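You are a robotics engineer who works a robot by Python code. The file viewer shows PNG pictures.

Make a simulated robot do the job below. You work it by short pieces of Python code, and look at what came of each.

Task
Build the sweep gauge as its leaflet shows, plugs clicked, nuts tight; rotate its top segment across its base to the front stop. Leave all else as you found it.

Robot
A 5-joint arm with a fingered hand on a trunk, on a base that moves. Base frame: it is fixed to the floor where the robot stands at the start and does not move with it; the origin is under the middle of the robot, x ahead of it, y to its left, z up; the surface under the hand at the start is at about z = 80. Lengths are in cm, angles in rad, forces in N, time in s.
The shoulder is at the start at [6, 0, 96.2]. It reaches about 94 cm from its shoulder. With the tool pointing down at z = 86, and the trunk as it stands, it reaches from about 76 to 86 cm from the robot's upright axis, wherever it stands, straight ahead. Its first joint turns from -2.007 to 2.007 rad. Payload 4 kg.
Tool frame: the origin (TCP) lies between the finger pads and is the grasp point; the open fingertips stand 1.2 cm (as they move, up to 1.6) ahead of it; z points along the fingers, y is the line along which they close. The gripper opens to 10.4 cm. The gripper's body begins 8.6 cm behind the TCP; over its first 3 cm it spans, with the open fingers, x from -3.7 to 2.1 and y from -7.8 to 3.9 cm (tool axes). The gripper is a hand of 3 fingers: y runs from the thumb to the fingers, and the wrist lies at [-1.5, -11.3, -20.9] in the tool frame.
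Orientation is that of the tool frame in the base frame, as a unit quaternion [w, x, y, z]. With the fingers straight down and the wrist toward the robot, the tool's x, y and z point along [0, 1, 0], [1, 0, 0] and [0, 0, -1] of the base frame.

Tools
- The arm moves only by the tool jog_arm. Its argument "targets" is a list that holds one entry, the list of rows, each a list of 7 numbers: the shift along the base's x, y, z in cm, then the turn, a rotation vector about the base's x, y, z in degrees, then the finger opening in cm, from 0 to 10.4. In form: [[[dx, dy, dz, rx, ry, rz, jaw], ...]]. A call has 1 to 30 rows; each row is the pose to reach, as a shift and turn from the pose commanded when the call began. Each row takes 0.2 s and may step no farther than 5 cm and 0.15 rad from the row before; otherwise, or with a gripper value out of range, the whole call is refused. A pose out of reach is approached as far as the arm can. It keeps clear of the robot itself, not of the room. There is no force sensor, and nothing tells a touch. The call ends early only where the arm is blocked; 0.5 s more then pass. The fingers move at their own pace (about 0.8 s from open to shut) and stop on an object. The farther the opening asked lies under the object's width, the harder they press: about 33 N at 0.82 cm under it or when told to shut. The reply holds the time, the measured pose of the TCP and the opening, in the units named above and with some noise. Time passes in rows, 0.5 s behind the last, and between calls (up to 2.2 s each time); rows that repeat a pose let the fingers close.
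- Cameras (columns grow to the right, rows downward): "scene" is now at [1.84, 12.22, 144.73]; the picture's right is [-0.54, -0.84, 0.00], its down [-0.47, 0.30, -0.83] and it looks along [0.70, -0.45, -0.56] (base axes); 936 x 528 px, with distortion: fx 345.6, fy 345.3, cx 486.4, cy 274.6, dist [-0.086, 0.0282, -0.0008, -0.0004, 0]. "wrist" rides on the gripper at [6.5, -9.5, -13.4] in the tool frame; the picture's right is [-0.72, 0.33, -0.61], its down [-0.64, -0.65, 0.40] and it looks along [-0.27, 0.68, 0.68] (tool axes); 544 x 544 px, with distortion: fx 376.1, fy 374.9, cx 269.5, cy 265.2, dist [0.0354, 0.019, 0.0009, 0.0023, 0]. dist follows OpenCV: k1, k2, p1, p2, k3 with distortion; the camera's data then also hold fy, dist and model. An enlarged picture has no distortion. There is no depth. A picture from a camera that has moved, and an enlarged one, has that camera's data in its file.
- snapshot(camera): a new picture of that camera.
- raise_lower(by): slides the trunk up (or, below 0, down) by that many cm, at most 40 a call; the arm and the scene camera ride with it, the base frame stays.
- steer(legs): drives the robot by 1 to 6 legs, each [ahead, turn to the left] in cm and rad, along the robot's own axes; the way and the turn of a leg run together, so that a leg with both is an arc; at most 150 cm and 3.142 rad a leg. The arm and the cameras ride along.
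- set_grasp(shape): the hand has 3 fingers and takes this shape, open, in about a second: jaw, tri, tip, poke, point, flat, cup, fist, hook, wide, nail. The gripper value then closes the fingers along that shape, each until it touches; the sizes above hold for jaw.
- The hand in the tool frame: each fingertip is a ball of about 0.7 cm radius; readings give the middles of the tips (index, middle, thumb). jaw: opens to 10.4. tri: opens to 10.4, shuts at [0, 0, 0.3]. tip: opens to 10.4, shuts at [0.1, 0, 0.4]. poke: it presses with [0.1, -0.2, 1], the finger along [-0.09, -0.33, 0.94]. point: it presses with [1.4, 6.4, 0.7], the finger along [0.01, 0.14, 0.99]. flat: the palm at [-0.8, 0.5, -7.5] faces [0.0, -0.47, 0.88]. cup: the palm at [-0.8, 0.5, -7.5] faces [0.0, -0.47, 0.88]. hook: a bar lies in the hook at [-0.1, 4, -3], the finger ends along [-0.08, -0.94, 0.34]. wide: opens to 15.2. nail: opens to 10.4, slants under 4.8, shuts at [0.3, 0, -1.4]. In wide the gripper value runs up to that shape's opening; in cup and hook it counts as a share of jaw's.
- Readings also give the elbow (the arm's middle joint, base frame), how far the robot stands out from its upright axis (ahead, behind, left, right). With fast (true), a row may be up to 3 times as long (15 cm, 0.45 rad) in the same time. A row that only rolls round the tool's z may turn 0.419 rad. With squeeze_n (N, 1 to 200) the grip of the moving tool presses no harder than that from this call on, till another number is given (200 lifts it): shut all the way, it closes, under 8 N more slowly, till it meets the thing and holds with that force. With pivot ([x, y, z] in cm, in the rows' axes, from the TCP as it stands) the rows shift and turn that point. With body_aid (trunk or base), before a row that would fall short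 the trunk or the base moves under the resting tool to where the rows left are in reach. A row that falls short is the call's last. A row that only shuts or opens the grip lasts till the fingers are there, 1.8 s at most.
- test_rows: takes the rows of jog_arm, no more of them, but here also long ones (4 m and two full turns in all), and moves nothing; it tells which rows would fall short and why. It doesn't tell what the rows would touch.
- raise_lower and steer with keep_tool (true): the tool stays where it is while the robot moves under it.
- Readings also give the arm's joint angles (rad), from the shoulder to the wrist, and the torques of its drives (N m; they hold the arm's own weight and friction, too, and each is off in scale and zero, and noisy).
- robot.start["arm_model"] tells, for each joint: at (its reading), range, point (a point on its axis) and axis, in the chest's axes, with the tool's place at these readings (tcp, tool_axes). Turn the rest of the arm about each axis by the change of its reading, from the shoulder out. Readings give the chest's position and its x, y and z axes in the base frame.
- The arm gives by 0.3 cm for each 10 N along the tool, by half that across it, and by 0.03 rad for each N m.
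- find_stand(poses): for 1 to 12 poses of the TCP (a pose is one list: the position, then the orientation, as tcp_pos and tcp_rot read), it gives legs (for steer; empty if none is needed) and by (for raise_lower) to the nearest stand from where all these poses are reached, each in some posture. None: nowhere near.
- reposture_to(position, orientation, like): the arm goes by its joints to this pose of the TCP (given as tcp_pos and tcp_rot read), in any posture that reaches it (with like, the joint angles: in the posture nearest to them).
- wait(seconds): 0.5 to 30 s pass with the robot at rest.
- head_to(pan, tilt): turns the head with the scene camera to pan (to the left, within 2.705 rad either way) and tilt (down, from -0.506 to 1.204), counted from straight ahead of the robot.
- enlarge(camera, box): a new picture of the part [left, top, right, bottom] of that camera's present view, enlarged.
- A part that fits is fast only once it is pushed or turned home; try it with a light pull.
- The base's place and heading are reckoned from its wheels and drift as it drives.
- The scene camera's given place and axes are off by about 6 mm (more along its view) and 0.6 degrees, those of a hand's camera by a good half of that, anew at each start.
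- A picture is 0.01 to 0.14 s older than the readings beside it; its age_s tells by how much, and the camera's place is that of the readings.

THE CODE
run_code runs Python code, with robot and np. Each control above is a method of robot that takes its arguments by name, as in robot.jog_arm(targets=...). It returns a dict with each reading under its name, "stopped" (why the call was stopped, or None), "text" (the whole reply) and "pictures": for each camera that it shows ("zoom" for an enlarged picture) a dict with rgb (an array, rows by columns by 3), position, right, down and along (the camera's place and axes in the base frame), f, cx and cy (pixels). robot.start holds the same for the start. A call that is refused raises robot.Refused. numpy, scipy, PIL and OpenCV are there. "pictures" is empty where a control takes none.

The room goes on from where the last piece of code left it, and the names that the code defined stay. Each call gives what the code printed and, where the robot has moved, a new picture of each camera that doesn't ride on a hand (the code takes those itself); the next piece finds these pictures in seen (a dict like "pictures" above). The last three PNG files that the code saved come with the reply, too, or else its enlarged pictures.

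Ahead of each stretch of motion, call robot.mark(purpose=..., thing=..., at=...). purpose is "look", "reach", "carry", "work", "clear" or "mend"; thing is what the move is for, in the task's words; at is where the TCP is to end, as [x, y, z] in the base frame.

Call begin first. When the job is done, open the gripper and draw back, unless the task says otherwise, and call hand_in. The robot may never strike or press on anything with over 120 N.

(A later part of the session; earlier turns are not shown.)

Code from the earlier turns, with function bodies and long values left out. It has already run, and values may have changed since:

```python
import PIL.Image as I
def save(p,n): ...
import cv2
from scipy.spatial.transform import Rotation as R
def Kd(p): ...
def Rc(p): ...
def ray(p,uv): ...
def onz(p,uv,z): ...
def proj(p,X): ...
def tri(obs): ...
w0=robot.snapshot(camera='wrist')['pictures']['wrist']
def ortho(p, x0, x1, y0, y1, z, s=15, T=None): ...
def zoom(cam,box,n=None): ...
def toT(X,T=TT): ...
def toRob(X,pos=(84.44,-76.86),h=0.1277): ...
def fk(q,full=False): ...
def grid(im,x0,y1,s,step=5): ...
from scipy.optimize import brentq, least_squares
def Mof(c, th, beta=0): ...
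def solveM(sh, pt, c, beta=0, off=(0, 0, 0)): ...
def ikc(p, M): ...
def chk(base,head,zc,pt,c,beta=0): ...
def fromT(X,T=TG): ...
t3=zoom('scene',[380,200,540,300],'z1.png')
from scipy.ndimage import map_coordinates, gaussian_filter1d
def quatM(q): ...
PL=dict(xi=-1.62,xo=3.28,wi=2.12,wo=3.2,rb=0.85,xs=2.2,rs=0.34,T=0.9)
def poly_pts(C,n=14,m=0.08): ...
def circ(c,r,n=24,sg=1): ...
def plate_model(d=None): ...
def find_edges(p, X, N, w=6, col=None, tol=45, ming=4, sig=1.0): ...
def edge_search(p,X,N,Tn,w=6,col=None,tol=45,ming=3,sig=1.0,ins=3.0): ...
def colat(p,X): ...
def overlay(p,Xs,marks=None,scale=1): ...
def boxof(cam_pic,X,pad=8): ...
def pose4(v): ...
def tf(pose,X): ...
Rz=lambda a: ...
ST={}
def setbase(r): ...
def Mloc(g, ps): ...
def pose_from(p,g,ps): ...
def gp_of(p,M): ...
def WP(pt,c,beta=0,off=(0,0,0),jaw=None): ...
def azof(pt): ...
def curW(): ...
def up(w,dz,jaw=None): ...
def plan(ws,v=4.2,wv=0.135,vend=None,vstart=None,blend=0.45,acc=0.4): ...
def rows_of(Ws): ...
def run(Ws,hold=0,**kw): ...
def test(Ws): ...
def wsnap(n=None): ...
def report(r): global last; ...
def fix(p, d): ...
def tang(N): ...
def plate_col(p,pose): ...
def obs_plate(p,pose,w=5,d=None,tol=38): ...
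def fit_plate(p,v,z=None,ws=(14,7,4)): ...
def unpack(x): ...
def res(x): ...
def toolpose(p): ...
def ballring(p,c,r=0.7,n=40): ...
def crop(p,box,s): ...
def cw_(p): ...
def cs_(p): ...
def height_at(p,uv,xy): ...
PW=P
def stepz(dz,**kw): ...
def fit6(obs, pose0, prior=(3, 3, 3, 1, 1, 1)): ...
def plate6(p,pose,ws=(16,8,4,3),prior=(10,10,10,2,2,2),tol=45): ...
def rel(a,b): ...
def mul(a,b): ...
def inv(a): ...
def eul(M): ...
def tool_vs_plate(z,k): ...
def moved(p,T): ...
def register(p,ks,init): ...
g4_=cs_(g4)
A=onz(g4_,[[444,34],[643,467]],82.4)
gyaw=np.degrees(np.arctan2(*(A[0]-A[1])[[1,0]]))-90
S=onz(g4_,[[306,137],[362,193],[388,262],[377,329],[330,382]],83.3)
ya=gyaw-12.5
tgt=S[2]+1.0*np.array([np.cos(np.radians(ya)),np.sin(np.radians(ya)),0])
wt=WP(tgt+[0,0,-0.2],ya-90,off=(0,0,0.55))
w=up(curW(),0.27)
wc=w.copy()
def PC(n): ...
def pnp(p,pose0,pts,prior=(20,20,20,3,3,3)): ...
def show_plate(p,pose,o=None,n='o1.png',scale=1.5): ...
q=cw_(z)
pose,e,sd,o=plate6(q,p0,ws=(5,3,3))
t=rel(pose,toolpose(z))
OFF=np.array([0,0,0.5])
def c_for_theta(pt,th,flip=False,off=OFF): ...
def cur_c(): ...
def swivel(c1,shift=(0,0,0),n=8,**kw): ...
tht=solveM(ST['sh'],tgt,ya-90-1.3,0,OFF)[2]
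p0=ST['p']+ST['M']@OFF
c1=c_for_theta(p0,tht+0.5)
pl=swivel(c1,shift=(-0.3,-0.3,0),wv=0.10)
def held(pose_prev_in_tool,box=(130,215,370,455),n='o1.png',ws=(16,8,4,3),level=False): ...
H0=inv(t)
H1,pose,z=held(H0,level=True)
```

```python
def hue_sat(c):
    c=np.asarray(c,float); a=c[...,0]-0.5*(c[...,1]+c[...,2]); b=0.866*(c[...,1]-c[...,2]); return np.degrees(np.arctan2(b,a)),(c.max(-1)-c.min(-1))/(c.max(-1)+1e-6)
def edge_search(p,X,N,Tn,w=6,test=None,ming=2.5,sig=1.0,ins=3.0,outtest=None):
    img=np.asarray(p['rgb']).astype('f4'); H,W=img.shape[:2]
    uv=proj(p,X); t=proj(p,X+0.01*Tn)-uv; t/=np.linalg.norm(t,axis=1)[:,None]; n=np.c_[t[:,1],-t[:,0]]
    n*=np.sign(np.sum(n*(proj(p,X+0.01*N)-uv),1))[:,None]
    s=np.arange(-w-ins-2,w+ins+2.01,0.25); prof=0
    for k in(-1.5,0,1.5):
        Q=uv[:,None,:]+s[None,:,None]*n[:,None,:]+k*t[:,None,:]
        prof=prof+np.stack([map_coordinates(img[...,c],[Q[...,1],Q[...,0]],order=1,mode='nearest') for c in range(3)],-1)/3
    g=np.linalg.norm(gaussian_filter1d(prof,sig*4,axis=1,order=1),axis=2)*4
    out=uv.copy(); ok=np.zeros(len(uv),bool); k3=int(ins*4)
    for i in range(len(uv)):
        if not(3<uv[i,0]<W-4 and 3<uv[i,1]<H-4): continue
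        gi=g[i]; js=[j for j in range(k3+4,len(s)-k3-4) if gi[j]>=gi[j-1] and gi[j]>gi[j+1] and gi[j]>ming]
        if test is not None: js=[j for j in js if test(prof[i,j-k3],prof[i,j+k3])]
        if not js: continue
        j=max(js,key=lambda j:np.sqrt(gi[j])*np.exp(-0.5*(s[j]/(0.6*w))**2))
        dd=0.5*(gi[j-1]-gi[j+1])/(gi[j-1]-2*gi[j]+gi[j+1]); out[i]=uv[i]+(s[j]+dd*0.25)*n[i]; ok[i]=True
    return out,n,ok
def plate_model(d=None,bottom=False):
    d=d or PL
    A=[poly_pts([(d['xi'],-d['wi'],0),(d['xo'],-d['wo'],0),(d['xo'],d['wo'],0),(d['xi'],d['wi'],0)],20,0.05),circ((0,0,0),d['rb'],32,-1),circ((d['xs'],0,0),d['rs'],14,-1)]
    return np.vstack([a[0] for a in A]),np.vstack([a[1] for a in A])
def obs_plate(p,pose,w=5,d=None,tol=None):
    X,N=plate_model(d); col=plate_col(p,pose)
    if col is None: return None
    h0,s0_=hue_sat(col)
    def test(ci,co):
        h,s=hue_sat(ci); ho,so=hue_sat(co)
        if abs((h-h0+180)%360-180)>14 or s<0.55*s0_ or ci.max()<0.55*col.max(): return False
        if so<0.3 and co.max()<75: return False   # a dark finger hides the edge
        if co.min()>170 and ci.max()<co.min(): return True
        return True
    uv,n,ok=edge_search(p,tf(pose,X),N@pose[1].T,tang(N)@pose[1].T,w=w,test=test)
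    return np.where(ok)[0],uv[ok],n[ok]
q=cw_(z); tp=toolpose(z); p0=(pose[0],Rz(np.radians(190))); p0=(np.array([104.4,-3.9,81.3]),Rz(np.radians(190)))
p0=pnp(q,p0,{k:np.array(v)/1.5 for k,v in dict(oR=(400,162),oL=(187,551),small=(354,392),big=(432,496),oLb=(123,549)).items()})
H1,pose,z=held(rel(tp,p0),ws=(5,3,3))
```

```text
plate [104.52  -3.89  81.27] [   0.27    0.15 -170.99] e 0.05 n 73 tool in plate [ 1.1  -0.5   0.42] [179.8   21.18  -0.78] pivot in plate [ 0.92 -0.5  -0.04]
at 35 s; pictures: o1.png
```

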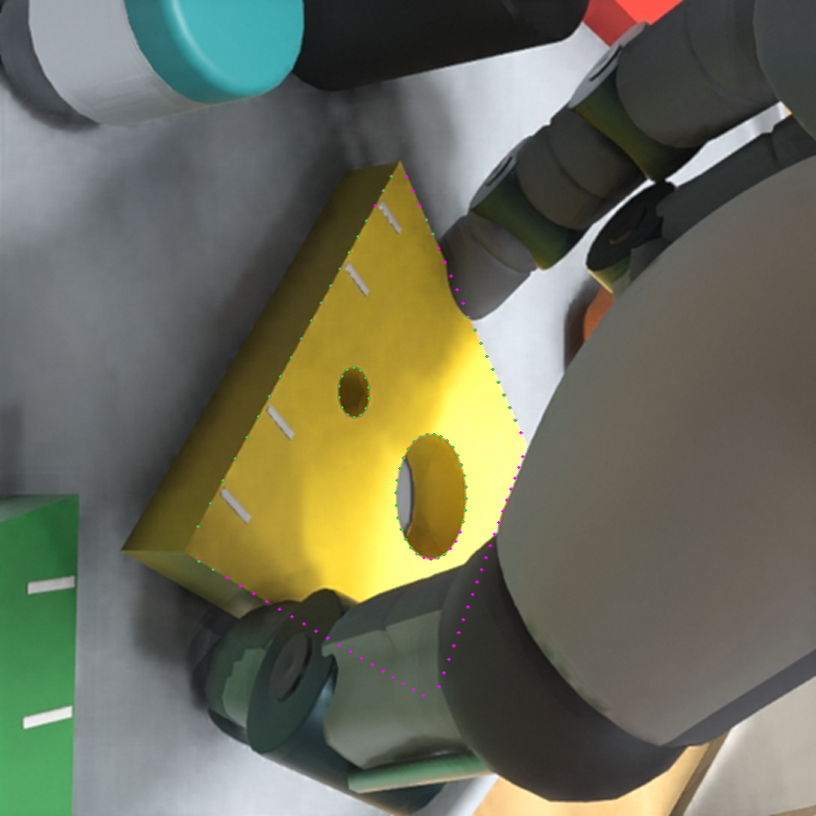

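```python
GG=(np.array([119.36,-23.43,82.4]),Rz(np.radians(-19.6))); GR=11.6
ANG=dict(red=-62.5,orange=-37.5,yellow=-12.5,green=12.5,blue=37.5,purple=62.5)
def seat(k,h=0):
    a=np.radians(ANG[k]); return mul(GG,(np.array([GR*np.cos(a),GR*np.sin(a),PL['T']+h]),Rz(a)))
# crude clearance check
def hand_spheres(jaw):
    w=jaw/2+0.7
    S=[((0,-w,0.45),.8),((0,-w-.7,-1.7),1.1),((0,-w*0.6-2.2,-3.3),1.1),((0,-w*0.4-2.6,-5),1.4),((0,-4.3,-7.5),2.3),((0,w,0.45),.75),((0,w+.9,-1.2),.95),((0,w*0.7+2.3,-3.4),1.05),((0,w*0.35+2.8,-6),1.2),((-1,0,-5),1.2),
       ((-.8,1.5,-10),2.8),((-.8,-2,-10.5),2.9),((-.8,-5,-11),2.9),((-1.5,-7,-15.3),4.6),((-1.5,-11.3,-20.9),5.5),((7,-10.2,-14.2),2.0),((3.5,-9,-15.5),1.3)]
    return np.array([s[0] for s in S],float),np.array([s[1] for s in S])
OBST={}
def add_cyl(n,xy,r,z1): OBST[n]=('c',np.array(xy[:2],float),np.array(xy[:2],float),r,z1)
def add_cap(n,a,b,r,z1): OBST[n]=('c',np.array(a[:2],float),np.array(b[:2],float),r,z1)
def gauge_obst():
    g=lambda x,y:tf(GG,[[x,y,0]])[0]; z=GG[0][2]
    add_cyl('studF',g(-4.4,-9.7),0.4,z+9.3); add_cyl('studR',g(-7.7,6.1),0.4,z+9.3)
    add_cap('lower',g(-0.5,0),g(4.5,0),2.6,z+3.7); add_cap('top',g(0.1,-0.5),g(-4.6,15.3),2.5,z+7.5)
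    add_cap('box',g(35,6),g(37,-2),6,88); add_cap('leaf0',g(-12,19),g(30,19),2,85);add_cap('leaf1',g(-12,25),g(30,25),2,94);add_cap('leaf2',g(-12,31),g(30,31),2,104)
gauge_obst()
def clearance(Ws,extra=None,skip=(),jaw=None,top=4):
    best={}
    for i,w in enumerate(Ws):
        M=pose_from(w[:3],w[3],w[4]); C,r=hand_spheres(w[5] if jaw is None else jaw)
        if extra is not None: C=np.vstack([C,extra]); r=np.r_[r,np.zeros(len(extra))]
        C=C@M.T+w[:3]
        for n,(t,a,b,rr,z1) in OBST.items():
            if n in skip: continue
            ab=b-a; s=np.clip(((C[:,:2]-a)@ab)/(ab@ab+1e-9),0,1); dh=np.linalg.norm(C[:,:2]-a-s[:,None]*ab,axis=1)-rr; dz=C[:,2]-z1
            dd=np.where((dh>0)&(dz>0),np.hypot(dh,dz),np.maximum(dh,dz))-r; j=dd.argmin()
            if n not in best or dd[j]<best[n][0]: best[n]=(round(float(dd[j]),1),i,int(j))
    print('clear:',sorted(best.items(),key=lambda x:x[1])[:top])
def plate_pts(H):
    X,_=poly_pts([PC('iR'),PC('oR'),PC('oL'),PC('iL')],5,0); return tf(H,np.vstack([X,X-[0,0,PL['T']]]))
tt=cs_(t3)
for n,uv,zt_,rr in [('plug1',[150,320],83.4,1.1),('plug2',[246,311],83.4,1.1),('plug3',[341,303],83.4,1.1),('plug4',[435,295],83.4,1.1),('plug5',[530,287],83.4,1.1),('plug6',[623,279],83.4,1.1),('spacer1',[304,69],85,1.1),('spacer2',[298,374],85,1.1),('roller1',[613,198],84.1,1.7),('roller2',[133,417],84.1,1.7),('nut1',[739,143],81.6,1.7),('nut2',[290,256],81.6,1.7),('display',[458,371],83,2.3)]:
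    X=onz(tt,[uv],zt_)[0]; add_cyl(n,X,rr,zt_); print(n,X)
def W_for(H,target):
    # tool pose that puts the held thing's pivot and pinch bearing as the target asks
    tp=mul(target,inv(H)); y=tp[1][:,1]; c=np.degrees(np.arctan2(y[1],y[0])); b=-np.degrees(np.arcsin(y[2]))
    w=WP(tf(tp,[OFF])[0],c,beta=b,off=OFF); M=pose_from(w[:3],w[3],w[4]); got=mul((w[:3],M),H)
    w[:3]+=target[0]-got[0]; got=mul((w[:3],pose_from(w[:3],w[3],w[4])),H); print('   tilt at target',eul(target[1].T@got[1])); return w
def mixW(a,b,t,z=None,tr=None):
    w=a+(b-a)*t
    if tr is not None: w[3:5]=a[3:5]+(b[3:5]-a[3:5])*tr
    if z is not None: w[2]=z
    return w
w0_=curW(); wt=W_for(H1,seat('yellow',7.0)); wt[5]=0
pl=plan([mixW(w0_,wt,0,87,0.02),mixW(w0_,wt,0.12,98,0.25),mixW(w0_,wt,0.92,99,0.85),wt],wv=0.147,v=4.6); test(pl); clearance(pl,plate_pts(H1),jaw=5.3,top=6); print(w0_,wt)
```

```text
plug1 [71.72  2.67 83.4 ]
plug2 [76.66  1.18 83.4 ]
plug3 [81.57 -0.36 83.4 ]
plug4 [86.47 -1.89 83.4 ]
plug5 [91.44 -3.45 83.4 ]
plug6 [96.35 -4.98 83.4 ]
spacer1 [84.98 15.92 85.  ]
spacer2 [77.8  -5.19 85.  ]
roller1 [97.97  0.09 84.1 ]
roller2 [69.23 -3.73 84.1 ]
nut1 [107.5   3.1  81.6]
nut2 [80.26  5.46 81.6 ]
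display [85.87 -6.92 83.  ]
   tilt at target [0.01 0.66 0.  ]
30 rows: would fall short: row 24, 25, 26, 27, 28, 29, 30 (row 24: the arm can't take that pose from this posture; short by 1.8 cm and 6.109 rad; another posture of the arm reaches the last pose; with body_aid the robot looks for a place from which the rows are in reach)
fingertips at the last pose, as now bent (base frame): [[128.2, -33.1, 90.4], [131.3, -31.0, 96.4], [131.8, -27.6, 90.5]]
clear: [('roller1', (1.3, 0, 41)), ('nut1', (3.5, 0, 37)), ('studR', (3.5, 12, 37)), ('plug6', (3.6, 0, 44)), ('lower', (4.5, 29, 53)), ('top', (5.4, 15, 5))]
[103.25  -3.68  81.69  -0.84  -0.57   0.  ] [129.86 -30.6   90.76  -2.31   2.56   0.  ]
at 35 s; pictures: scene
```

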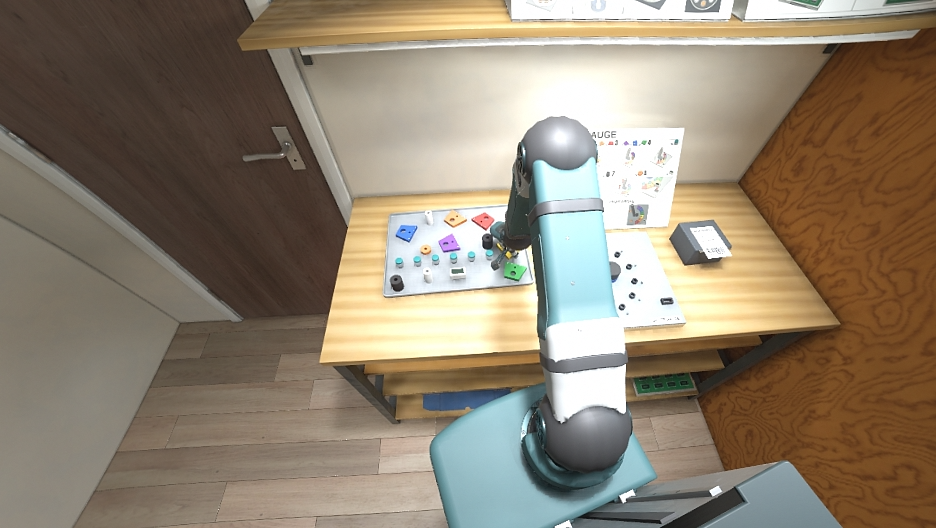

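```python
def rows_of(Ws):
    rows=[]; prev=np.zeros(3)
    for w in Ws:
        M=pose_from(w[:3],w[3],w[4]); rv=R.from_matrix(M@ST['M'].T).as_rotvec(); a=np.linalg.norm(rv)
        if a>1e-6:
            alt=rv*(a-2*np.pi)/a
            if np.linalg.norm(alt-prev)<np.linalg.norm(rv-prev): rv=alt
        prev=rv; rows.append([*(w[:3]-ST['p']),*np.degrees(rv),float(np.clip(w[5],0,10.4))])
    return [[float(x) for x in r] for r in rows]
def joints(Ws):
    C=Rz(ST['h']); Q=[];Ds=[]
    for w in Ws:
        q,D=ikc(C.T@(w[:3]-ST['o']),C.T@pose_from(w[:3],w[3],w[4])); Ds.append(D)
        if q is not None: Q.append(q)
    Q=np.array(Q); print('q min',Q.min(0),'max',Q.max(0),'D %.1f..%.1f'%(min(Ds),max(Ds)))
pl=plan([mixW(w0_,wt,0,87,0.02),mixW(w0_,wt,0.12,98,0.25),mixW(w0_,wt,0.92,99,0.85),wt],wv=0.147,v=4.6)
joints(pl); test(pl)
rw=np.array(rows_of(pl)); print(np.radians(np.linalg.norm(np.diff(rw[:,3:6],axis=0),axis=1)).round(3))
```

```text
q min [ 0.24  0.56  0.96 -0.33 -0.55] max [0.97 1.15 1.93 1.77 2.56] D 45.6..65.0
30 rows: every row is in reach
fingertips at the last pose, as now bent (base frame): [[128.2, -33.1, 90.4], [131.3, -31.0, 96.4], [131.8, -27.6, 90.5]]
[0.1  0.15 0.15 0.15 0.15 0.15 0.15 0.15 0.15 0.15 0.15 0.15 0.15 0.15 0.15 0.15 0.15 0.15 0.15 0.15 0.16 0.16 0.16 0.17 0.18 0.19 0.21 0.18 0.09]
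at 35 s; pictures: scene
```

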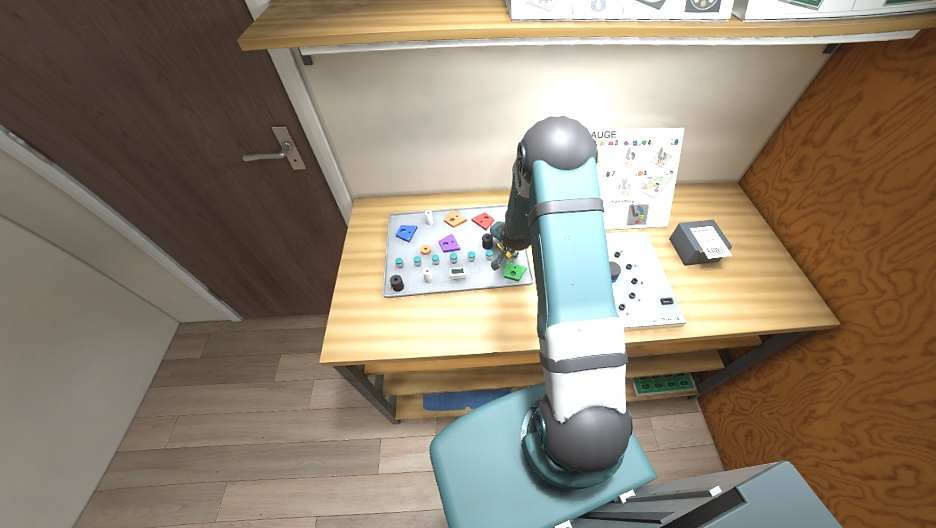

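```python
robot.mark(purpose='carry',thing='yellow scale plate',at=[129.9,-30.6,83.8])
try:
    r=run(pl,squeeze_n=10)
except robot.Refused as e:
    print('refused',e); r=run(pl[:15],squeeze_n=10); r=run(pl[15:])
w6=wsnap('w.png')
H1,pose,z=held(H1,ws=(8,4,3))
h6=zoom('scene',[560,190,720,330],'z1.png')
```

```text
t 41.3 tcp [129.9  -30.58  90.86] err [0.04 0.02 0.1 ] rot err deg [ 0.12 -0.06  0.04] grip 4.79 tips [[-0.05, 2.99, 0.44], [-0.86, -0.24, -5.87], [0.05, -3.28, 0.26]] tq [0.09, -32.56, -0.24, -3.89, -0.03, 0.49, -0.05] stopped None
plate [128.55 -29.77  89.94] [ -1.51   8.38 -27.69] e 0.99 n 76 tool in plate [ 1.4  -0.09  1.  ] [-177.86   13.76   -4.59] pivot in plate [ 1.28 -0.06  0.52]
at 41 s; pictures: scene, w.png, o1.png, z1.png
```

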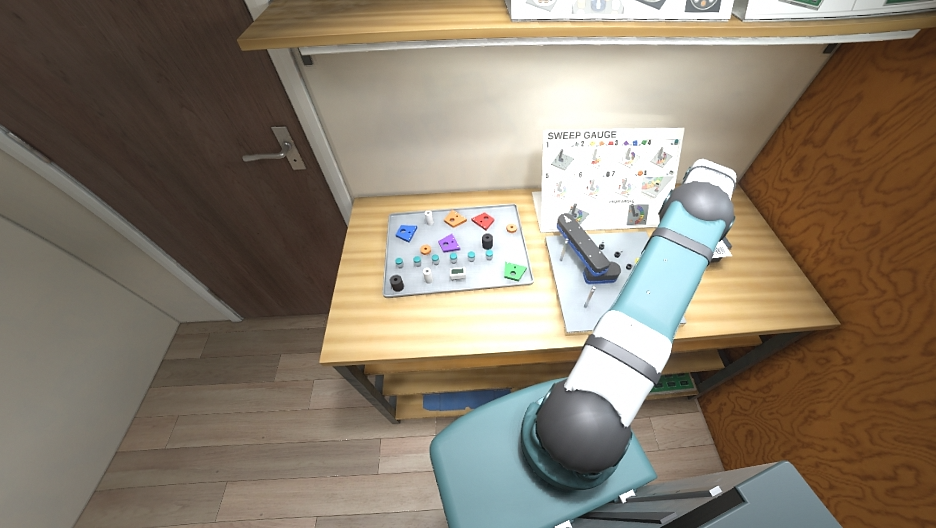

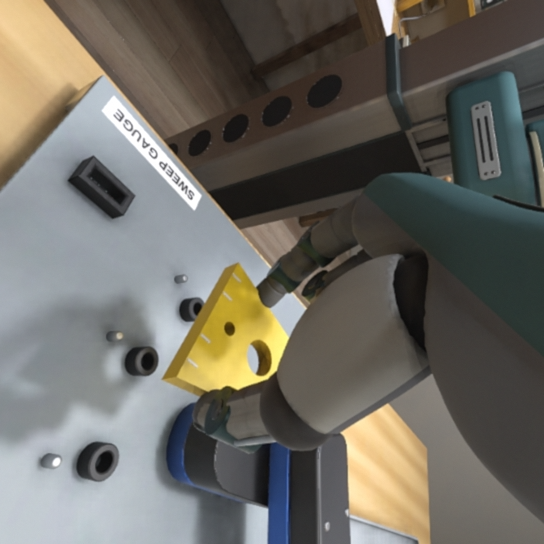

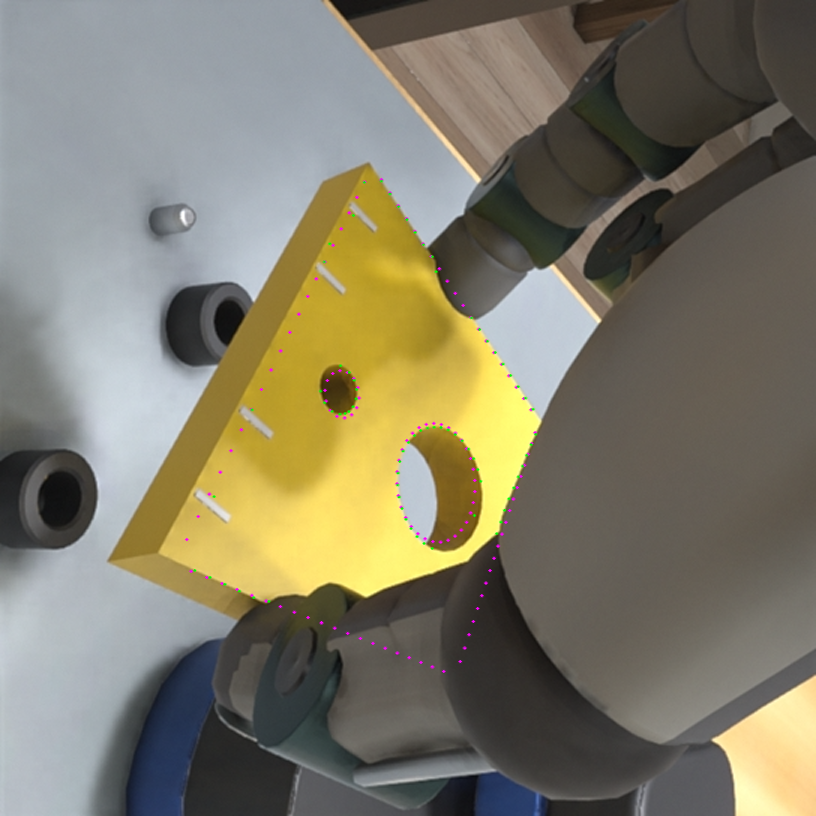

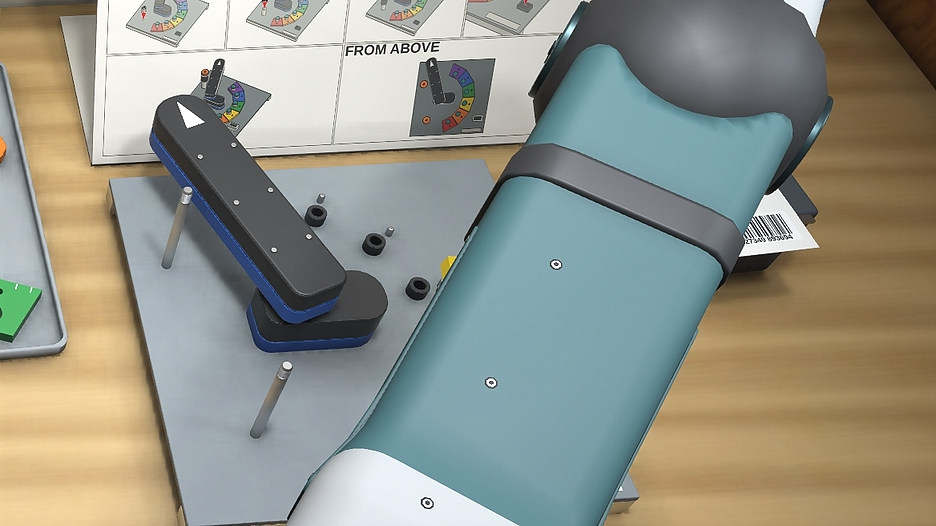

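```python
HANDPOLY=np.array([(544,150),(380,168),(300,232),(254,288),(268,312),(298,300),(285,333),(273,373),(240,385),(213,383),(188,398),(184,432),(240,468),(320,458),(430,378),(544,520)],'f4')
def in_hand(p,uv):
    # pixel of an (enlarged) wrist picture -> plain wrist pixel -> hidden by the hand?
    if p['rgb'].shape[1]!=p['rgb'].shape[0]: return np.zeros(len(uv),bool)
    v=ray(p,uv)@Rc(p); K,d=Kd(w0); u=cv2.projectPoints(v,np.zeros(3),np.zeros(3),K,d)[0].reshape(-1,2)
    return np.array([cv2.pointPolygonTest(HANDPOLY,(float(a),float(b)),False)>=0 for a,b in u])
_obs_plate=obs_plate
def obs_plate(p,pose,w=5,d=None,tol=None):
    o=_obs_plate(p,pose,w,d)
    if o is None or len(o[0])==0: return o
    m=~in_hand(p,o[1]); return o[0][m],o[1][m],o[2][m]
def edge_score(p,G,pose,X,N):
    Xw=tf(pose,X); uv=proj(p,Xw); t=proj(p,tf(pose,X+0.01*tang(N)))-uv; t/=np.linalg.norm(t,axis=1)[:,None]
    gx=np.stack([map_coordinates(G[0][...,c],[uv[:,1],uv[:,0]],order=1) for c in range(3)],-1); gy=np.stack([map_coordinates(G[1][...,c],[uv[:,1],uv[:,0]],order=1) for c in range(3)],-1)
    return np.sqrt(np.linalg.norm(gx*t[:,1:2]-gy*t[:,0:1],axis=1)).sum()
def coarse(p,pose0,tp,rng=(6,14,5,0.35,0.5,0.3),n=1200,seed=0):
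    from scipy.optimize import minimize
    X,N=plate_model(); vis=~in_hand(p,proj(p,tf(pose0,X))); X,N=X[vis],N[vis]
    piv=tf(tp,[OFF])[0]; rg=np.random.default_rng(seed); rng=np.array(rng,float)
    def mk(x):
        Q=tp[1]@R.from_rotvec(np.radians(x[:3])).as_matrix()@tp[1].T; return piv+Q@(pose0[0]-piv)+tp[1]@x[3:],Q@pose0[1]
    img=np.asarray(p['rgb']).astype('f4'); cands=list(rg.uniform(-1,1,(n,6))*rng)+[np.zeros(6)]
    for sg,keep in((5,10),(2.5,3),(1.5,1)):
        b=cv2.GaussianBlur(img,(0,0),sg); G=(np.gradient(b,axis=1),np.gradient(b,axis=0)); f=lambda x:-edge_score(p,G,mk(x),X,N)+2*np.sum(np.maximum(0,np.abs(x)/rng-1.3)**2)*20
        cands=sorted(cands,key=f)[:keep]
        cands=[minimize(lambda y:f(y*rng),c/rng,method='Powell',options=dict(xtol=0.02,ftol=1e-3,maxfev=250)).x*rng for c in cands]
    return mk(cands[0])
def held(H,box=(130,215,370,455),n='o1.png',level=False,search=True,z=None):
    z=z or zoom('wrist',box); q=cw_(z); tp=toolpose(z); p0=mul(tp,H)
    if level:
        piv=tf(tp,[OFF])[0]; loc=p0[1].T@(piv-p0[0]); M=Rz(np.radians(eul(p0[1])[2])); p0=(piv-M@loc,M)
    pose,e,sd,o=plate6(q,p0,ws=(6,3,3))
    if search and (e>0.16 or len(o[0])<45):
        pose,e,sd,o=plate6(q,coarse(q,p0,tp),ws=(4,3,3))
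    t=rel(pose,tp)
    print('plate',pose[0],eul(pose[1]),'e %.2f n %d'%(e,len(o[0])),'tool in plate',t[0],eul(t[1]),'pivot in plate',tf(t,[OFF])[0])
    if n: show_plate(q,pose,o,n)
    return inv(t),pose,z
q=cw_(z); p0=pnp(q,pose,{k:np.array(v)/1.5 for k,v in dict(oR=(369,163),oL=(161,553),small=(339,390),big=(440,488),oLb=(108,560)).items()})
H1,pose,z=held(rel(toolpose(z),p0),z=z)
w6a=zoom('wrist',[90,255,220,385],'z1.png'); w6b=zoom('wrist',[30,400,130,500],'z2.png'); w6c=zoom('wrist',[55,130,155,230])
```

```text
plate [129.26 -29.63  90.51] [  0.8   11.54 -30.98] e 0.06 n 83 tool in plate [ 0.93 -0.46  0.43] [179.39  10.42  -1.95] pivot in plate [ 0.84 -0.46 -0.06]
at 41 s; pictures: o1.png, z1.png, z2.png
```

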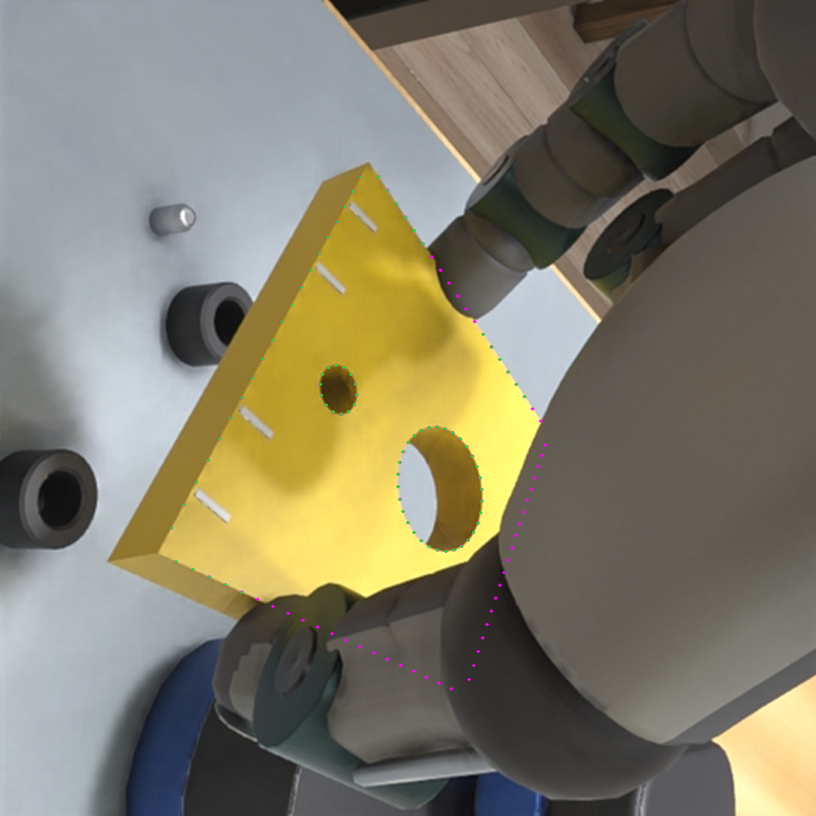

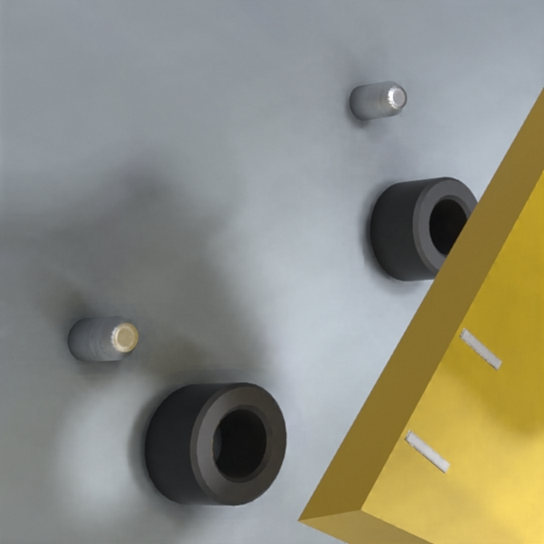

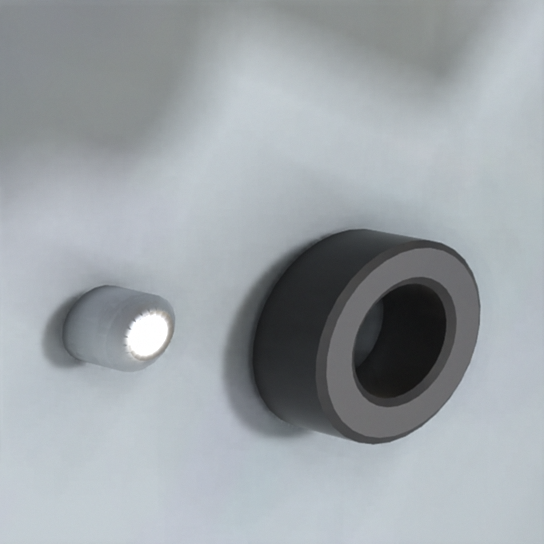

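```python
GD=dict(R=11.6,ro=0.78,hs=0.92,rt=0.71,rin=0.50,rp=0.27,hp=0.85,rpt=0.15,chp=0.2)
GK=list(GD)
def cyl_feats(c,cam,r,z0,z1,n=10,bottom=True,top=True,side=6):
    # silhouette of an upright cylinder, seen from cam (same frame). returns points, normals, tangents
    d=np.arctan2(cam[1]-c[1],cam[0]-c[0]); dist=np.hypot(cam[1]-c[1],cam[0]-c[0]); al=np.arccos(min(0.99,r/dist)); P=[];N=[];Tn=[]
    e=lambda a:np.array([np.cos(a),np.sin(a),0]); c=np.array([c[0],c[1],0.])
    for sg in(-1,1):
        for z in np.linspace(z0,z1,side+2)[1:-1]: P.append(c+r*e(d+sg*al)+[0,0,z]);N.append(e(d+sg*al));Tn.append([0,0,1])
    if bottom:
        for a in np.linspace(-al,al,n+2)[1:-1]: P.append(c+r*e(d+a)+[0,0,z0]);N.append(e(d+a));Tn.append(e(d+a+np.pi/2))
    if top:
        for a in np.linspace(al,2*np.pi-al,n+2)[1:-1]: P.append(c+r*e(d+a)+[0,0,z1]);N.append(e(d+a));Tn.append(e(d+a+np.pi/2))
    return np.array(P),np.array(N),np.array(Tn,float)
def sock_xy(k,g=None,pin=False):
    g=g or GD; a=np.radians(ANG[k]); return (g['R']+(PL['xs'] if pin else 0))*np.array([np.cos(a),np.sin(a)])
def seat_feats(k,cam,g=None):
    g=g or GD; c=sock_xy(k,g); cp=sock_xy(k,g,True)
    A=[cyl_feats(c,cam,g['ro'],0,g['hs']-(g['ro']-g['rt']),12)]
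    X,N=circ((*c,g['hs']),g['rin'],24,-1); A.append((X,N,tang(N)))
    X,N=circ((*c,g['hs']),g['rt'],24,1); A.append((X,N,tang(N)))
    A.append(cyl_feats(cp,cam,g['rp'],0,g['hp']-g['chp'],8,side=5))
    return [np.vstack([a[i] for a in A]) for i in range(3)]
def notcol(ci,co): return hue_sat(ci)[1]<0.45 and hue_sat(co)[1]<0.33
def obs_seat(q,k,G,w=4,g=None):
    cam=tf(inv(G),[q['position']])[0]; X,N,Tn=seat_feats(k,cam,g)
    uv,n,ok=edge_search(q,tf(G,X),N@G[1].T,Tn@G[1].T,w=w,test=notcol,ming=1.2,ins=2.0)
    if ok.any(): ok[ok]&=~in_hand(q,uv[ok])
    return np.where(ok)[0],uv[ok],n[ok],cam
qa,qb=cw_(w6a),cw_(w6b)
pts=[(qa,(*sock_xy('yellow'),.92),(241,445)),(qa,(*sock_xy('yellow',pin=True),.85),(125,337)),(qa,(*sock_xy('orange',pin=True),.85),(397,97)),(qa,(*sock_xy('orange'),.92),(451,227)),(qb,(*sock_xy('green'),.92),(401,342)),(qb,(*sock_xy('green',pin=True),.85),(148,333))]
G6,e,sd=fit6([(p,np.array([X,X]),np.array([uv,uv]),np.eye(2)) for p,X,uv in pts],GG,(.3,.3,2,1,1,1)); print(G6[0],eul(G6[1]),e)
def fit_gauge(items,G,free=(),ws=(5,3,3),prior=(.25,.25,2,1,1,1)):
    g=dict(GD); x=np.r_[np.zeros(6),[g[k] for k in free]]
    mk=lambda x:((G[0]+x[3:6],R.from_rotvec(np.radians(x[:3])).as_matrix()@G[1]),{**GD,**dict(zip(free,x[6:]))})
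    for w in ws:
        Gc,g=mk(x); O=[(q,k,obs_seat(q,k,Gc,w,g)) for q,k in items]
        def f(x):
            Gc,g=mk(x); return np.concatenate([np.sum((proj(q,tf(Gc,seat_feats(k,o[3],g)[0][o[0]]))-o[1])*o[2],1)/0.7 for q,k,o in O if len(o[0])]+[x[:6]/np.array(prior)])
        s=least_squares(f,x,loss='cauchy',f_scale=1.0); x=s.x
    Gc,g=mk(x); sd=np.sqrt(np.diag(np.linalg.inv(s.jac.T@s.jac+1e-9*np.eye(len(x)))))
    print('gauge',Gc[0],eul(Gc[1]),'e %.2f'%(np.median(np.abs(s.fun))*.7),'n',[len(o[0]) for _,_,o in O],'sd',sd.round(3).tolist()); return Gc,g,O
G6,g,O=fit_gauge([(qa,'yellow'),(qa,'orange'),(qb,'green')],G6,free=('R','ro','hs','rt','rin','rp','hp'),ws=(7,4,3,3)); print({k:round(float(v),3) for k,v in g.items()})
def show_g(O,G,g=None):
    ims=[];done=[]
    for q,k,o in O:
        if any(q is d for d in done): continue
        done.append(q); ims.append(overlay(q,[tf(G,seat_feats(k2,o2[3],g)[0]) for q2,k2,o2 in O if q2 is q],np.vstack([o2[1] for q2,k2,o2 in O if q2 is q]),1.3))
    I.fromarray(np.hstack(ims[:3])).save('o2.png')
show_g(O,G6,g)
```

```text
[119.95 -23.21  83.06] [  0.91   3.03 -19.89] 0.5424262838009639
gauge [120.1  -23.33  82.61] [  0.18   0.44 -19.58] e 0.30 n [109, 81, 110] sd [0.088, 0.12, 0.034, 0.034, 0.01, 0.038, 0.018, 0.002, 0.005, 0.002, 0.001, 0.002, 0.01]
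{'R': 11.49, 'ro': 0.785, 'hs': 0.993, 'rt': 0.731, 'rin': 0.5, 'rp': 0.28, 'hp': 0.815, 'rpt': 0.15, 'chp': 0.2}
at 41 s; pictures: o2.png
```

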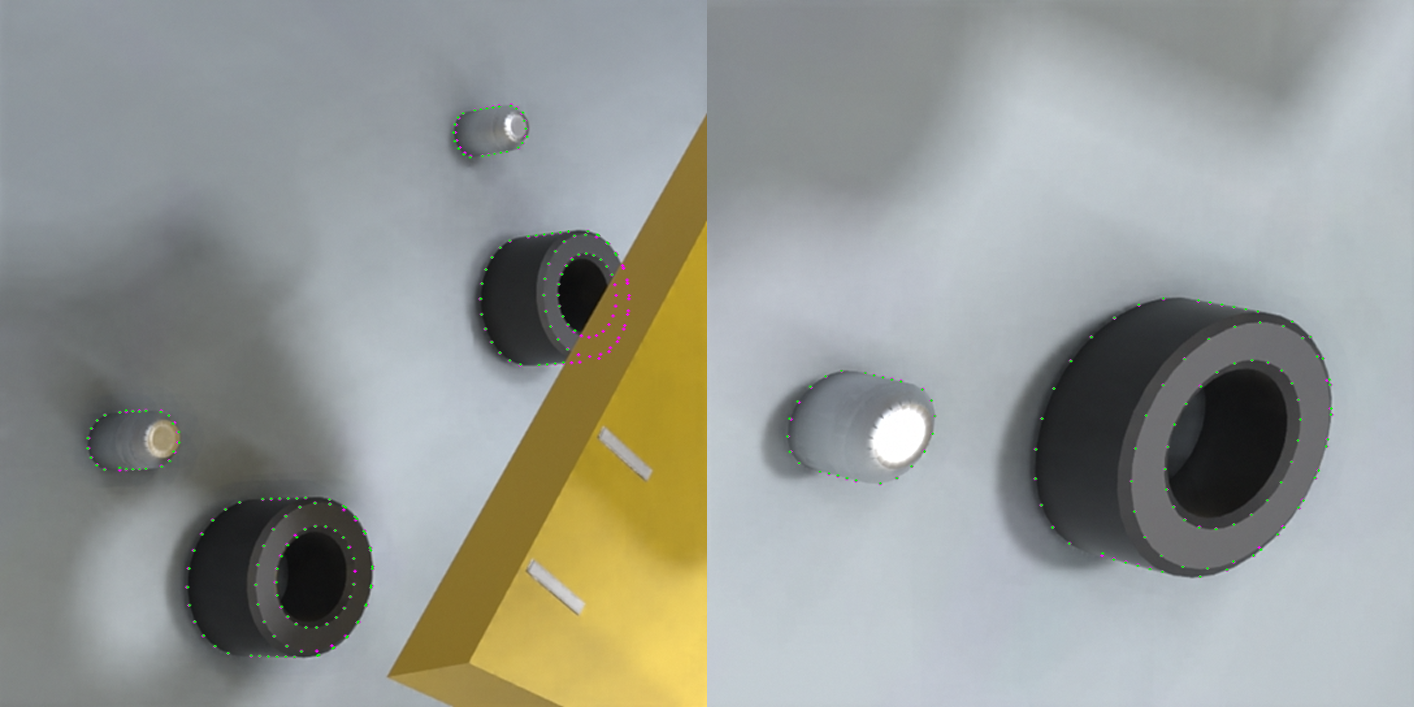

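```python
GD.update({k:float(v) for k,v in g.items()}); GG=(G6[0],Rz(np.radians(eul(G6[1])[2]))); gauge_obst()
w6l=zoom('wrist',[85,85,215,215]); ql=cw_(w6l)
def on_gauge(q,uv,G,h=0):
    m=moved(q,inv(G)); return onz(m,uv,h)
LB=on_gauge(cw_(w6),[[102,110],[114,95],[201,194],[196,210]],G6)[:,:2]; print(LB)
lab=np.array([LB[:,0].min(),LB[:,0].max(),LB[:,1].min(),LB[:,1].max()])
def rect_feats(b,z=0,n=14):
    X,N=poly_pts([(b[0],b[2],z),(b[1],b[2],z),(b[1],b[3],z),(b[0],b[3],z)],n); return X,N,tang(N)
for w in(10,4,3):
    X,N,Tn=rect_feats(lab); uv,n,ok=edge_search(ql,tf(G6,X),N@G6[1].T,Tn@G6[1].T,w=w,test=lambda a,b:a.mean()>b.mean()+15)
    s=least_squares(lambda b:np.sum((proj(ql,tf(G6,rect_feats(b)[0][ok]))-uv[ok])*n[ok],1),lab,loss='soft_l1'); lab=s.x
print(lab,np.abs(s.fun).mean(),ok.sum())
GV=[dict(items=[(w6a,'yellow'),(w6a,'orange'),(w6b,'green'),(w6l,'label')],G=G6)]
def aim(H,G,k,h,tp):
    # shift and turn (world) that put the held plate's hole, at its underside, over the socket
    P_=rel(G,mul(tp,H)); a=np.radians(ANG[k]); b=tf(P_,[[0,0,-PL['T']+0.1]])[0]; sm=tf(P_,[[PL['xs'],0,-PL['T']+0.1]])[0]
    e=rel((np.array([*sock_xy(k),0]),Rz(a)),P_); be=tf(e,[[0,0,-PL['T']+0.1]])[0]-[0,0,.1]; se=tf(e,[[PL['xs'],0,-PL['T']+0.1]])[0]-[PL['xs'],0,.1]
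    print('in seat axes: hole',be.round(3),'pin hole',se.round(3),'angles',eul(e[1]))
    return tf(G,[b])[0],G[1]@Rz(a)@(np.array([0,0,h])-be),-eul(e[1])[2]
def adjust(pt,shift,dyaw,tp,dbeta=0):
    # pt: seen world point that rides with the tool; move it by shift and turn the pinch by dyaw
    loc=tf(inv(tp),[pt])[0]; p0=ST['p']+ST['M']@loc; b=-np.degrees(np.arcsin(ST['M'][2,1]))
    return WP(p0+shift,cur_c()+dyaw,beta=b+dbeta,off=loc)
tp=toolpose(z); pt,sh,dy=aim(H1,G6,'yellow',1.75,tp); wt=adjust(pt,sh,dy,tp); print(sh,dy)
pl=plan([up(wt,2.0),wt],vend=0.4); clearance(pl,plate_pts(H1),jaw=5.3); r=run(pl)
w7=wsnap('w.png'); H1,pose,z=held(H1)
```

```text
[[ 20.24 -13.8 ]
 [ 20.24 -15.35]
 [ 11.92 -15.33]
 [ 11.74 -13.84]]
[ 11.84  20.26 -15.3  -13.7 ] 0.2862872298285718 56
in seat axes: hole [-0.61 -0.46  7.05] pin hole [-0.66 -0.41  6.63] angles [ 0.71 11.07  1.08]
[ 0.73  0.09 -5.3 ] -1.0806598838714248
clear: [('lower', (2.9, 1, 53)), ('box', (6.8, 4, 15)), ('top', (6.9, 0, 54)), ('studF', (13.8, 0, 37))]
t 42.6 tcp [130.53 -30.52  85.32] err [-0.03  0.   -0.16] rot err deg [0.1  0.11 0.1 ] grip 4.78 tips [[-0.05, 2.99, 0.44], [-0.86, -0.24, -5.87], [0.05, -3.28, 0.26]] tq [-0.34, -33.99, -0.24, -3.74, -0.04, 0.46, 0.02] stopped None
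plate [129.81 -29.55  85.1 ] [  0.51  10.4  -32.88] e 0.06 n 83 tool in plate [ 0.89 -0.46  0.43] [179.5   10.71  -1.06] pivot in plate [ 0.8  -0.46 -0.06]
at 43 s; pictures: scene, w.png, o1.png
```

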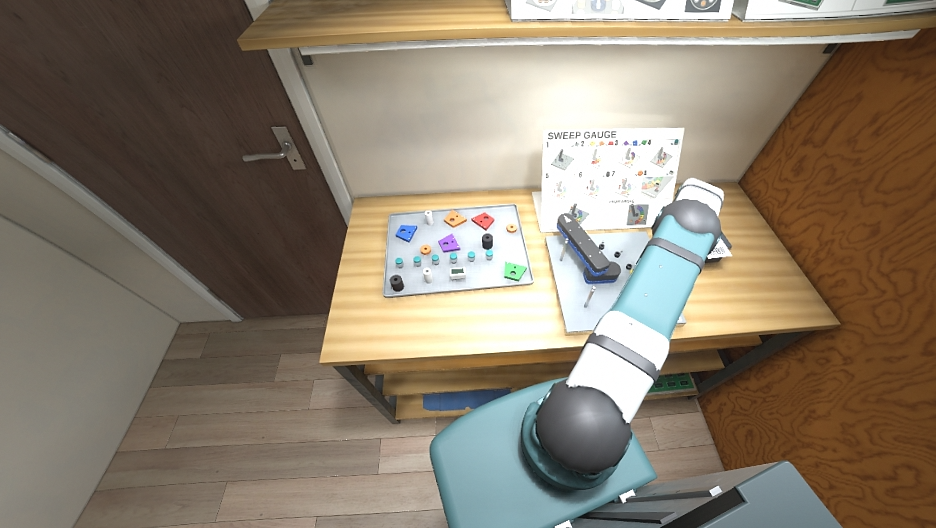

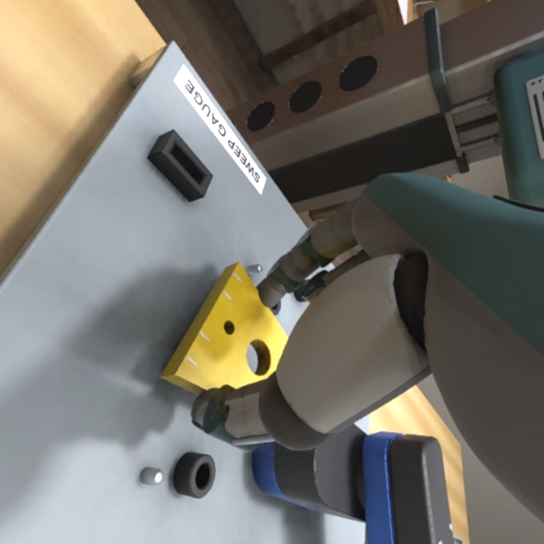

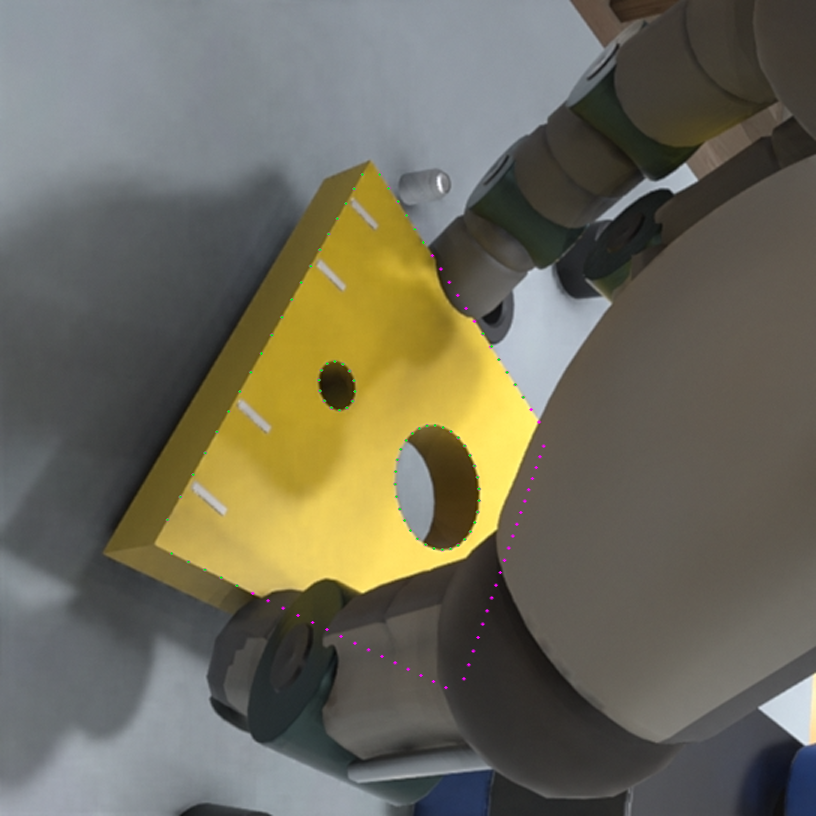

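```python
GD.update(l0=lab[0],l1=lab[1],l2=lab[2],l3=lab[3])
_seat_feats=seat_feats
def seat_feats(k,cam,g=None):
    g=g or GD
    if k=='label': return rect_feats([g['l0'],g['l1'],g['l2'],g['l3']])
    if k.startswith('pin '): return cyl_feats(sock_xy(k[4:],g,True),cam,g['rp'],0,g['hp']-g['chp'],8,side=5)
    if k.startswith('top '):
        X,N=circ((*sock_xy(k[4:],g),g['hs']),g['rin'],24,-1); return X,N,tang(N)
    if k.startswith('plate '):
        X,N=plate_model(); P_=PLACED[k[6:]]; return tf(P_,X),N@P_[1].T,tang(N)@P_[1].T
    return _seat_feats(k,cam,g)
PLACED={}
def obs_seat(q,k,G,w=4,g=None):
    cam=tf(inv(G),[q['position']])[0]
    if k.startswith('plate '):
        o=obs_plate(q,mul(G,PLACED[k[6:]]),w)
        if o is None: o=(np.zeros(0,int),np.zeros((0,2)),np.zeros((0,2)))
        return (*o,cam)
    X,N,Tn=seat_feats(k,cam,g)
    t=(lambda a,b:a.mean()>b.mean()+12 and notcol(a,b)) if k=='label' else notcol
    uv,n,ok=edge_search(q,tf(G,X),N@G[1].T,Tn@G[1].T,w=w,test=t,ming=1.2,ins=2.0)
    if ok.any(): ok[ok]&=~in_hand(q,uv[ok])
    return np.where(ok)[0],uv[ok],n[ok],cam
def crops_for(ks,G,full,pad=12,minsz=91):
    out=[]
    for k in ks:
        X=tf(G,seat_feats(k,tf(inv(G),[full['position']])[0])[0]); uv=proj(cw_(full),X); a,b=uv.min(0)-pad,uv.max(0)+pad
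        a=np.clip(a,0,544); b=np.clip(b,0,544); c=(a+b)/2; h=min(272,max(minsz/2,(b-a).max()/2)); c=np.clip(c,h,544-h)
        out.append((zoom('wrist',[c[0]-h,c[1]-h,c[0]+h,c[1]+h]),k))
    return out
def shift_search(items,G,rng=0.45):
    # coarse: the picture's pose is off by a few mm; find the shift that lays the model on the edges
    from scipy.optimize import minimize
    D=[]
    for q,k in items:
        X,N,Tn=seat_feats(k,tf(inv(G),[q['position']])[0]); Xw=tf(G,X); m=~in_hand(q,proj(q,Xw)); Xw=Xw[m]; Tn=Tn[m]@G[1].T
        if len(Xw)<3: continue
        uv=proj(q,Xw); t=proj(q,Xw+0.01*Tn)-uv; t/=np.linalg.norm(t,axis=1)[:,None]; J=np.stack([(proj(q,Xw+0.01*e)-uv)/0.01 for e in np.eye(3)],-1)
        b=cv2.GaussianBlur(np.asarray(q['rgb']).astype('f4').mean(2),(0,0),3); D.append((uv,t,J,np.gradient(b,axis=1),np.gradient(b,axis=0)))
    def f(d):
        s=0
        for uv,t,J,gx,gy in D:
            u=uv+J@d; s+=np.sqrt(np.abs(map_coordinates(gx,[u[:,1],u[:,0]],order=1)*t[:,1]-map_coordinates(gy,[u[:,1],u[:,0]],order=1)*t[:,0])).sum()
        return -s
    ax=np.arange(-rng,rng+.01,0.075); c=sorted((np.array([a,b,c_]) for a in ax for b in ax for c_ in ax[::2]),key=f)[0]
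    c=minimize(f,c,method='Nelder-Mead',options=dict(xatol=.005,fatol=.01,initial_simplex=c+np.vstack([np.zeros(3),0.04*np.eye(3)]))).x
    return G[0]+c,G[1]
def see_gauge(ks,full,G=None,keep=True,show=True):
    G=G or GG; raw=crops_for(ks,G,full); items=[(cw_(p),k) for p,k in raw]
    G=shift_search(items,G); G,g,O=fit_gauge(items,G,ws=(7,4,3),prior=(.2,.2,.3,1,1,1))
    if keep: GV.append(dict(items=raw,G=G))
    if show: show_g(O,G)
    return G
G7=see_gauge(['green','label','pin orange'],w7)
pt,sh,dy=aim(H1,G7,'yellow',1.75,toolpose(z)); print(sh,dy)
```

```text
gauge [119.96 -23.31  82.64] [  0.15   0.23 -19.62] e 0.31 n [108, 56, 25] sd [0.037, 0.048, 0.039, 0.011, 0.006, 0.013]
in seat axes: hole [ 0.01 -0.04  1.57] pin hole [-0.03 -0.07  1.19] angles [ 0.41 10.13 -0.78]
[0.01 0.04 0.18] 0.7839648416144969
at 43 s; pictures: none, as the robot has not moved
```

```python
pt,sh,dy=aim(H1,G7,'yellow',0.72,toolpose(z)); wt=adjust(pt,sh,dy,toolpose(z))
r=run([up(wt,0.7),up(wt,0.5),up(wt,0.3),up(wt,0.15),wt])
w8=wsnap(); H1,pose,z=held(H1); G8=see_gauge(['green','label'],w8,G7); pt,sh,dy=aim(H1,G8,'yellow',0.0,toolpose(z)); print(sh,dy)
```

```text
in seat axes: hole [ 0.01 -0.04  1.57] pin hole [-0.03 -0.07  1.19] angles [ 0.41 10.13 -0.78]
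Traceback (most recent call last):
  File "code39", line 3, in <module>
    r=run([up(wt,0.7),up(wt,0.5),up(wt,0.3),up(wt,0.15),wt])
  File "code17", line 64, in run
    part=Ws[i:i+n]; r=robot.jog_arm(targets=[rows_of(part)],**kw); w=part[-1]
                      ~~~~~~~~~~~~~^^^^^^^^^^^^^^^^^^^^^^^^^^^^^^
Refused: NaN is not a number from 0 to 10.4
at 43 s; pictures: none, as the robot has not moved
```

```python
def run(Ws,hold=0,**kw):
    Ws=[np.array(w,float) for w in Ws]; j=ST['jaw']
    for w in Ws:
        if np.isnan(w[5]): w[5]=j
        j=w[5]
    Ws=Ws+[Ws[-1]]*hold
    k=int(np.ceil(len(Ws)/30)); n=int(np.ceil(len(Ws)/k))
    for i in range(0,len(Ws),n):
        part=Ws[i:i+n]; r=robot.jog_arm(targets=[rows_of(part)],**kw); w=part[-1]
        ST['p']=w[:3].copy(); ST['M']=pose_from(w[:3],w[3],w[4]); ST['jaw']=w[5]
        if report(r): print('HALT'); raise RuntimeError('move ended early')
    return r
r=run([up(wt,0.7),up(wt,0.5),up(wt,0.3),up(wt,0.15),wt])
w8=wsnap(); H1,pose,z=held(H1); G8=see_gauge(['green','label'],w8,G7); pt,sh,dy=aim(H1,G8,'yellow',0.0,toolpose(z)); print(sh,dy)
```

```text
t 43.8 tcp [130.76 -30.53  84.63] err [ 0.16 -0.05  0.02] rot err deg [ 0.04 -0.02 -0.13] grip 4.78 tips [[-0.05, 3.14, 0.46], [-0.86, -0.24, -5.87], [0.05, -3.28, 0.26]] tq [-0.2, -33.68, -0.11, -3.7, -0.03, 0.33, 0.01] stopped None
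plate [130.15 -29.64  84.28] [  0.39  11.44 -32.41] e 0.08 n 75 tool in plate [ 0.91 -0.45  0.42] [179.48  10.37  -1.01] pivot in plate [ 0.82 -0.45 -0.07]
gauge [120.25 -23.38  82.51] [  0.15   0.24 -19.65] e 0.31 n [108, 56] sd [0.037, 0.048, 0.042, 0.012, 0.006, 0.013]
in seat axes: hole [ 0.06 -0.02  0.9 ] pin hole [ 0.01 -0.03  0.47] angles [ 0.29 11.17 -0.27]
[-0.04  0.05 -0.9 ] 0.2724722109664328
at 44 s; pictures: scene, o1.png, o2.png
```

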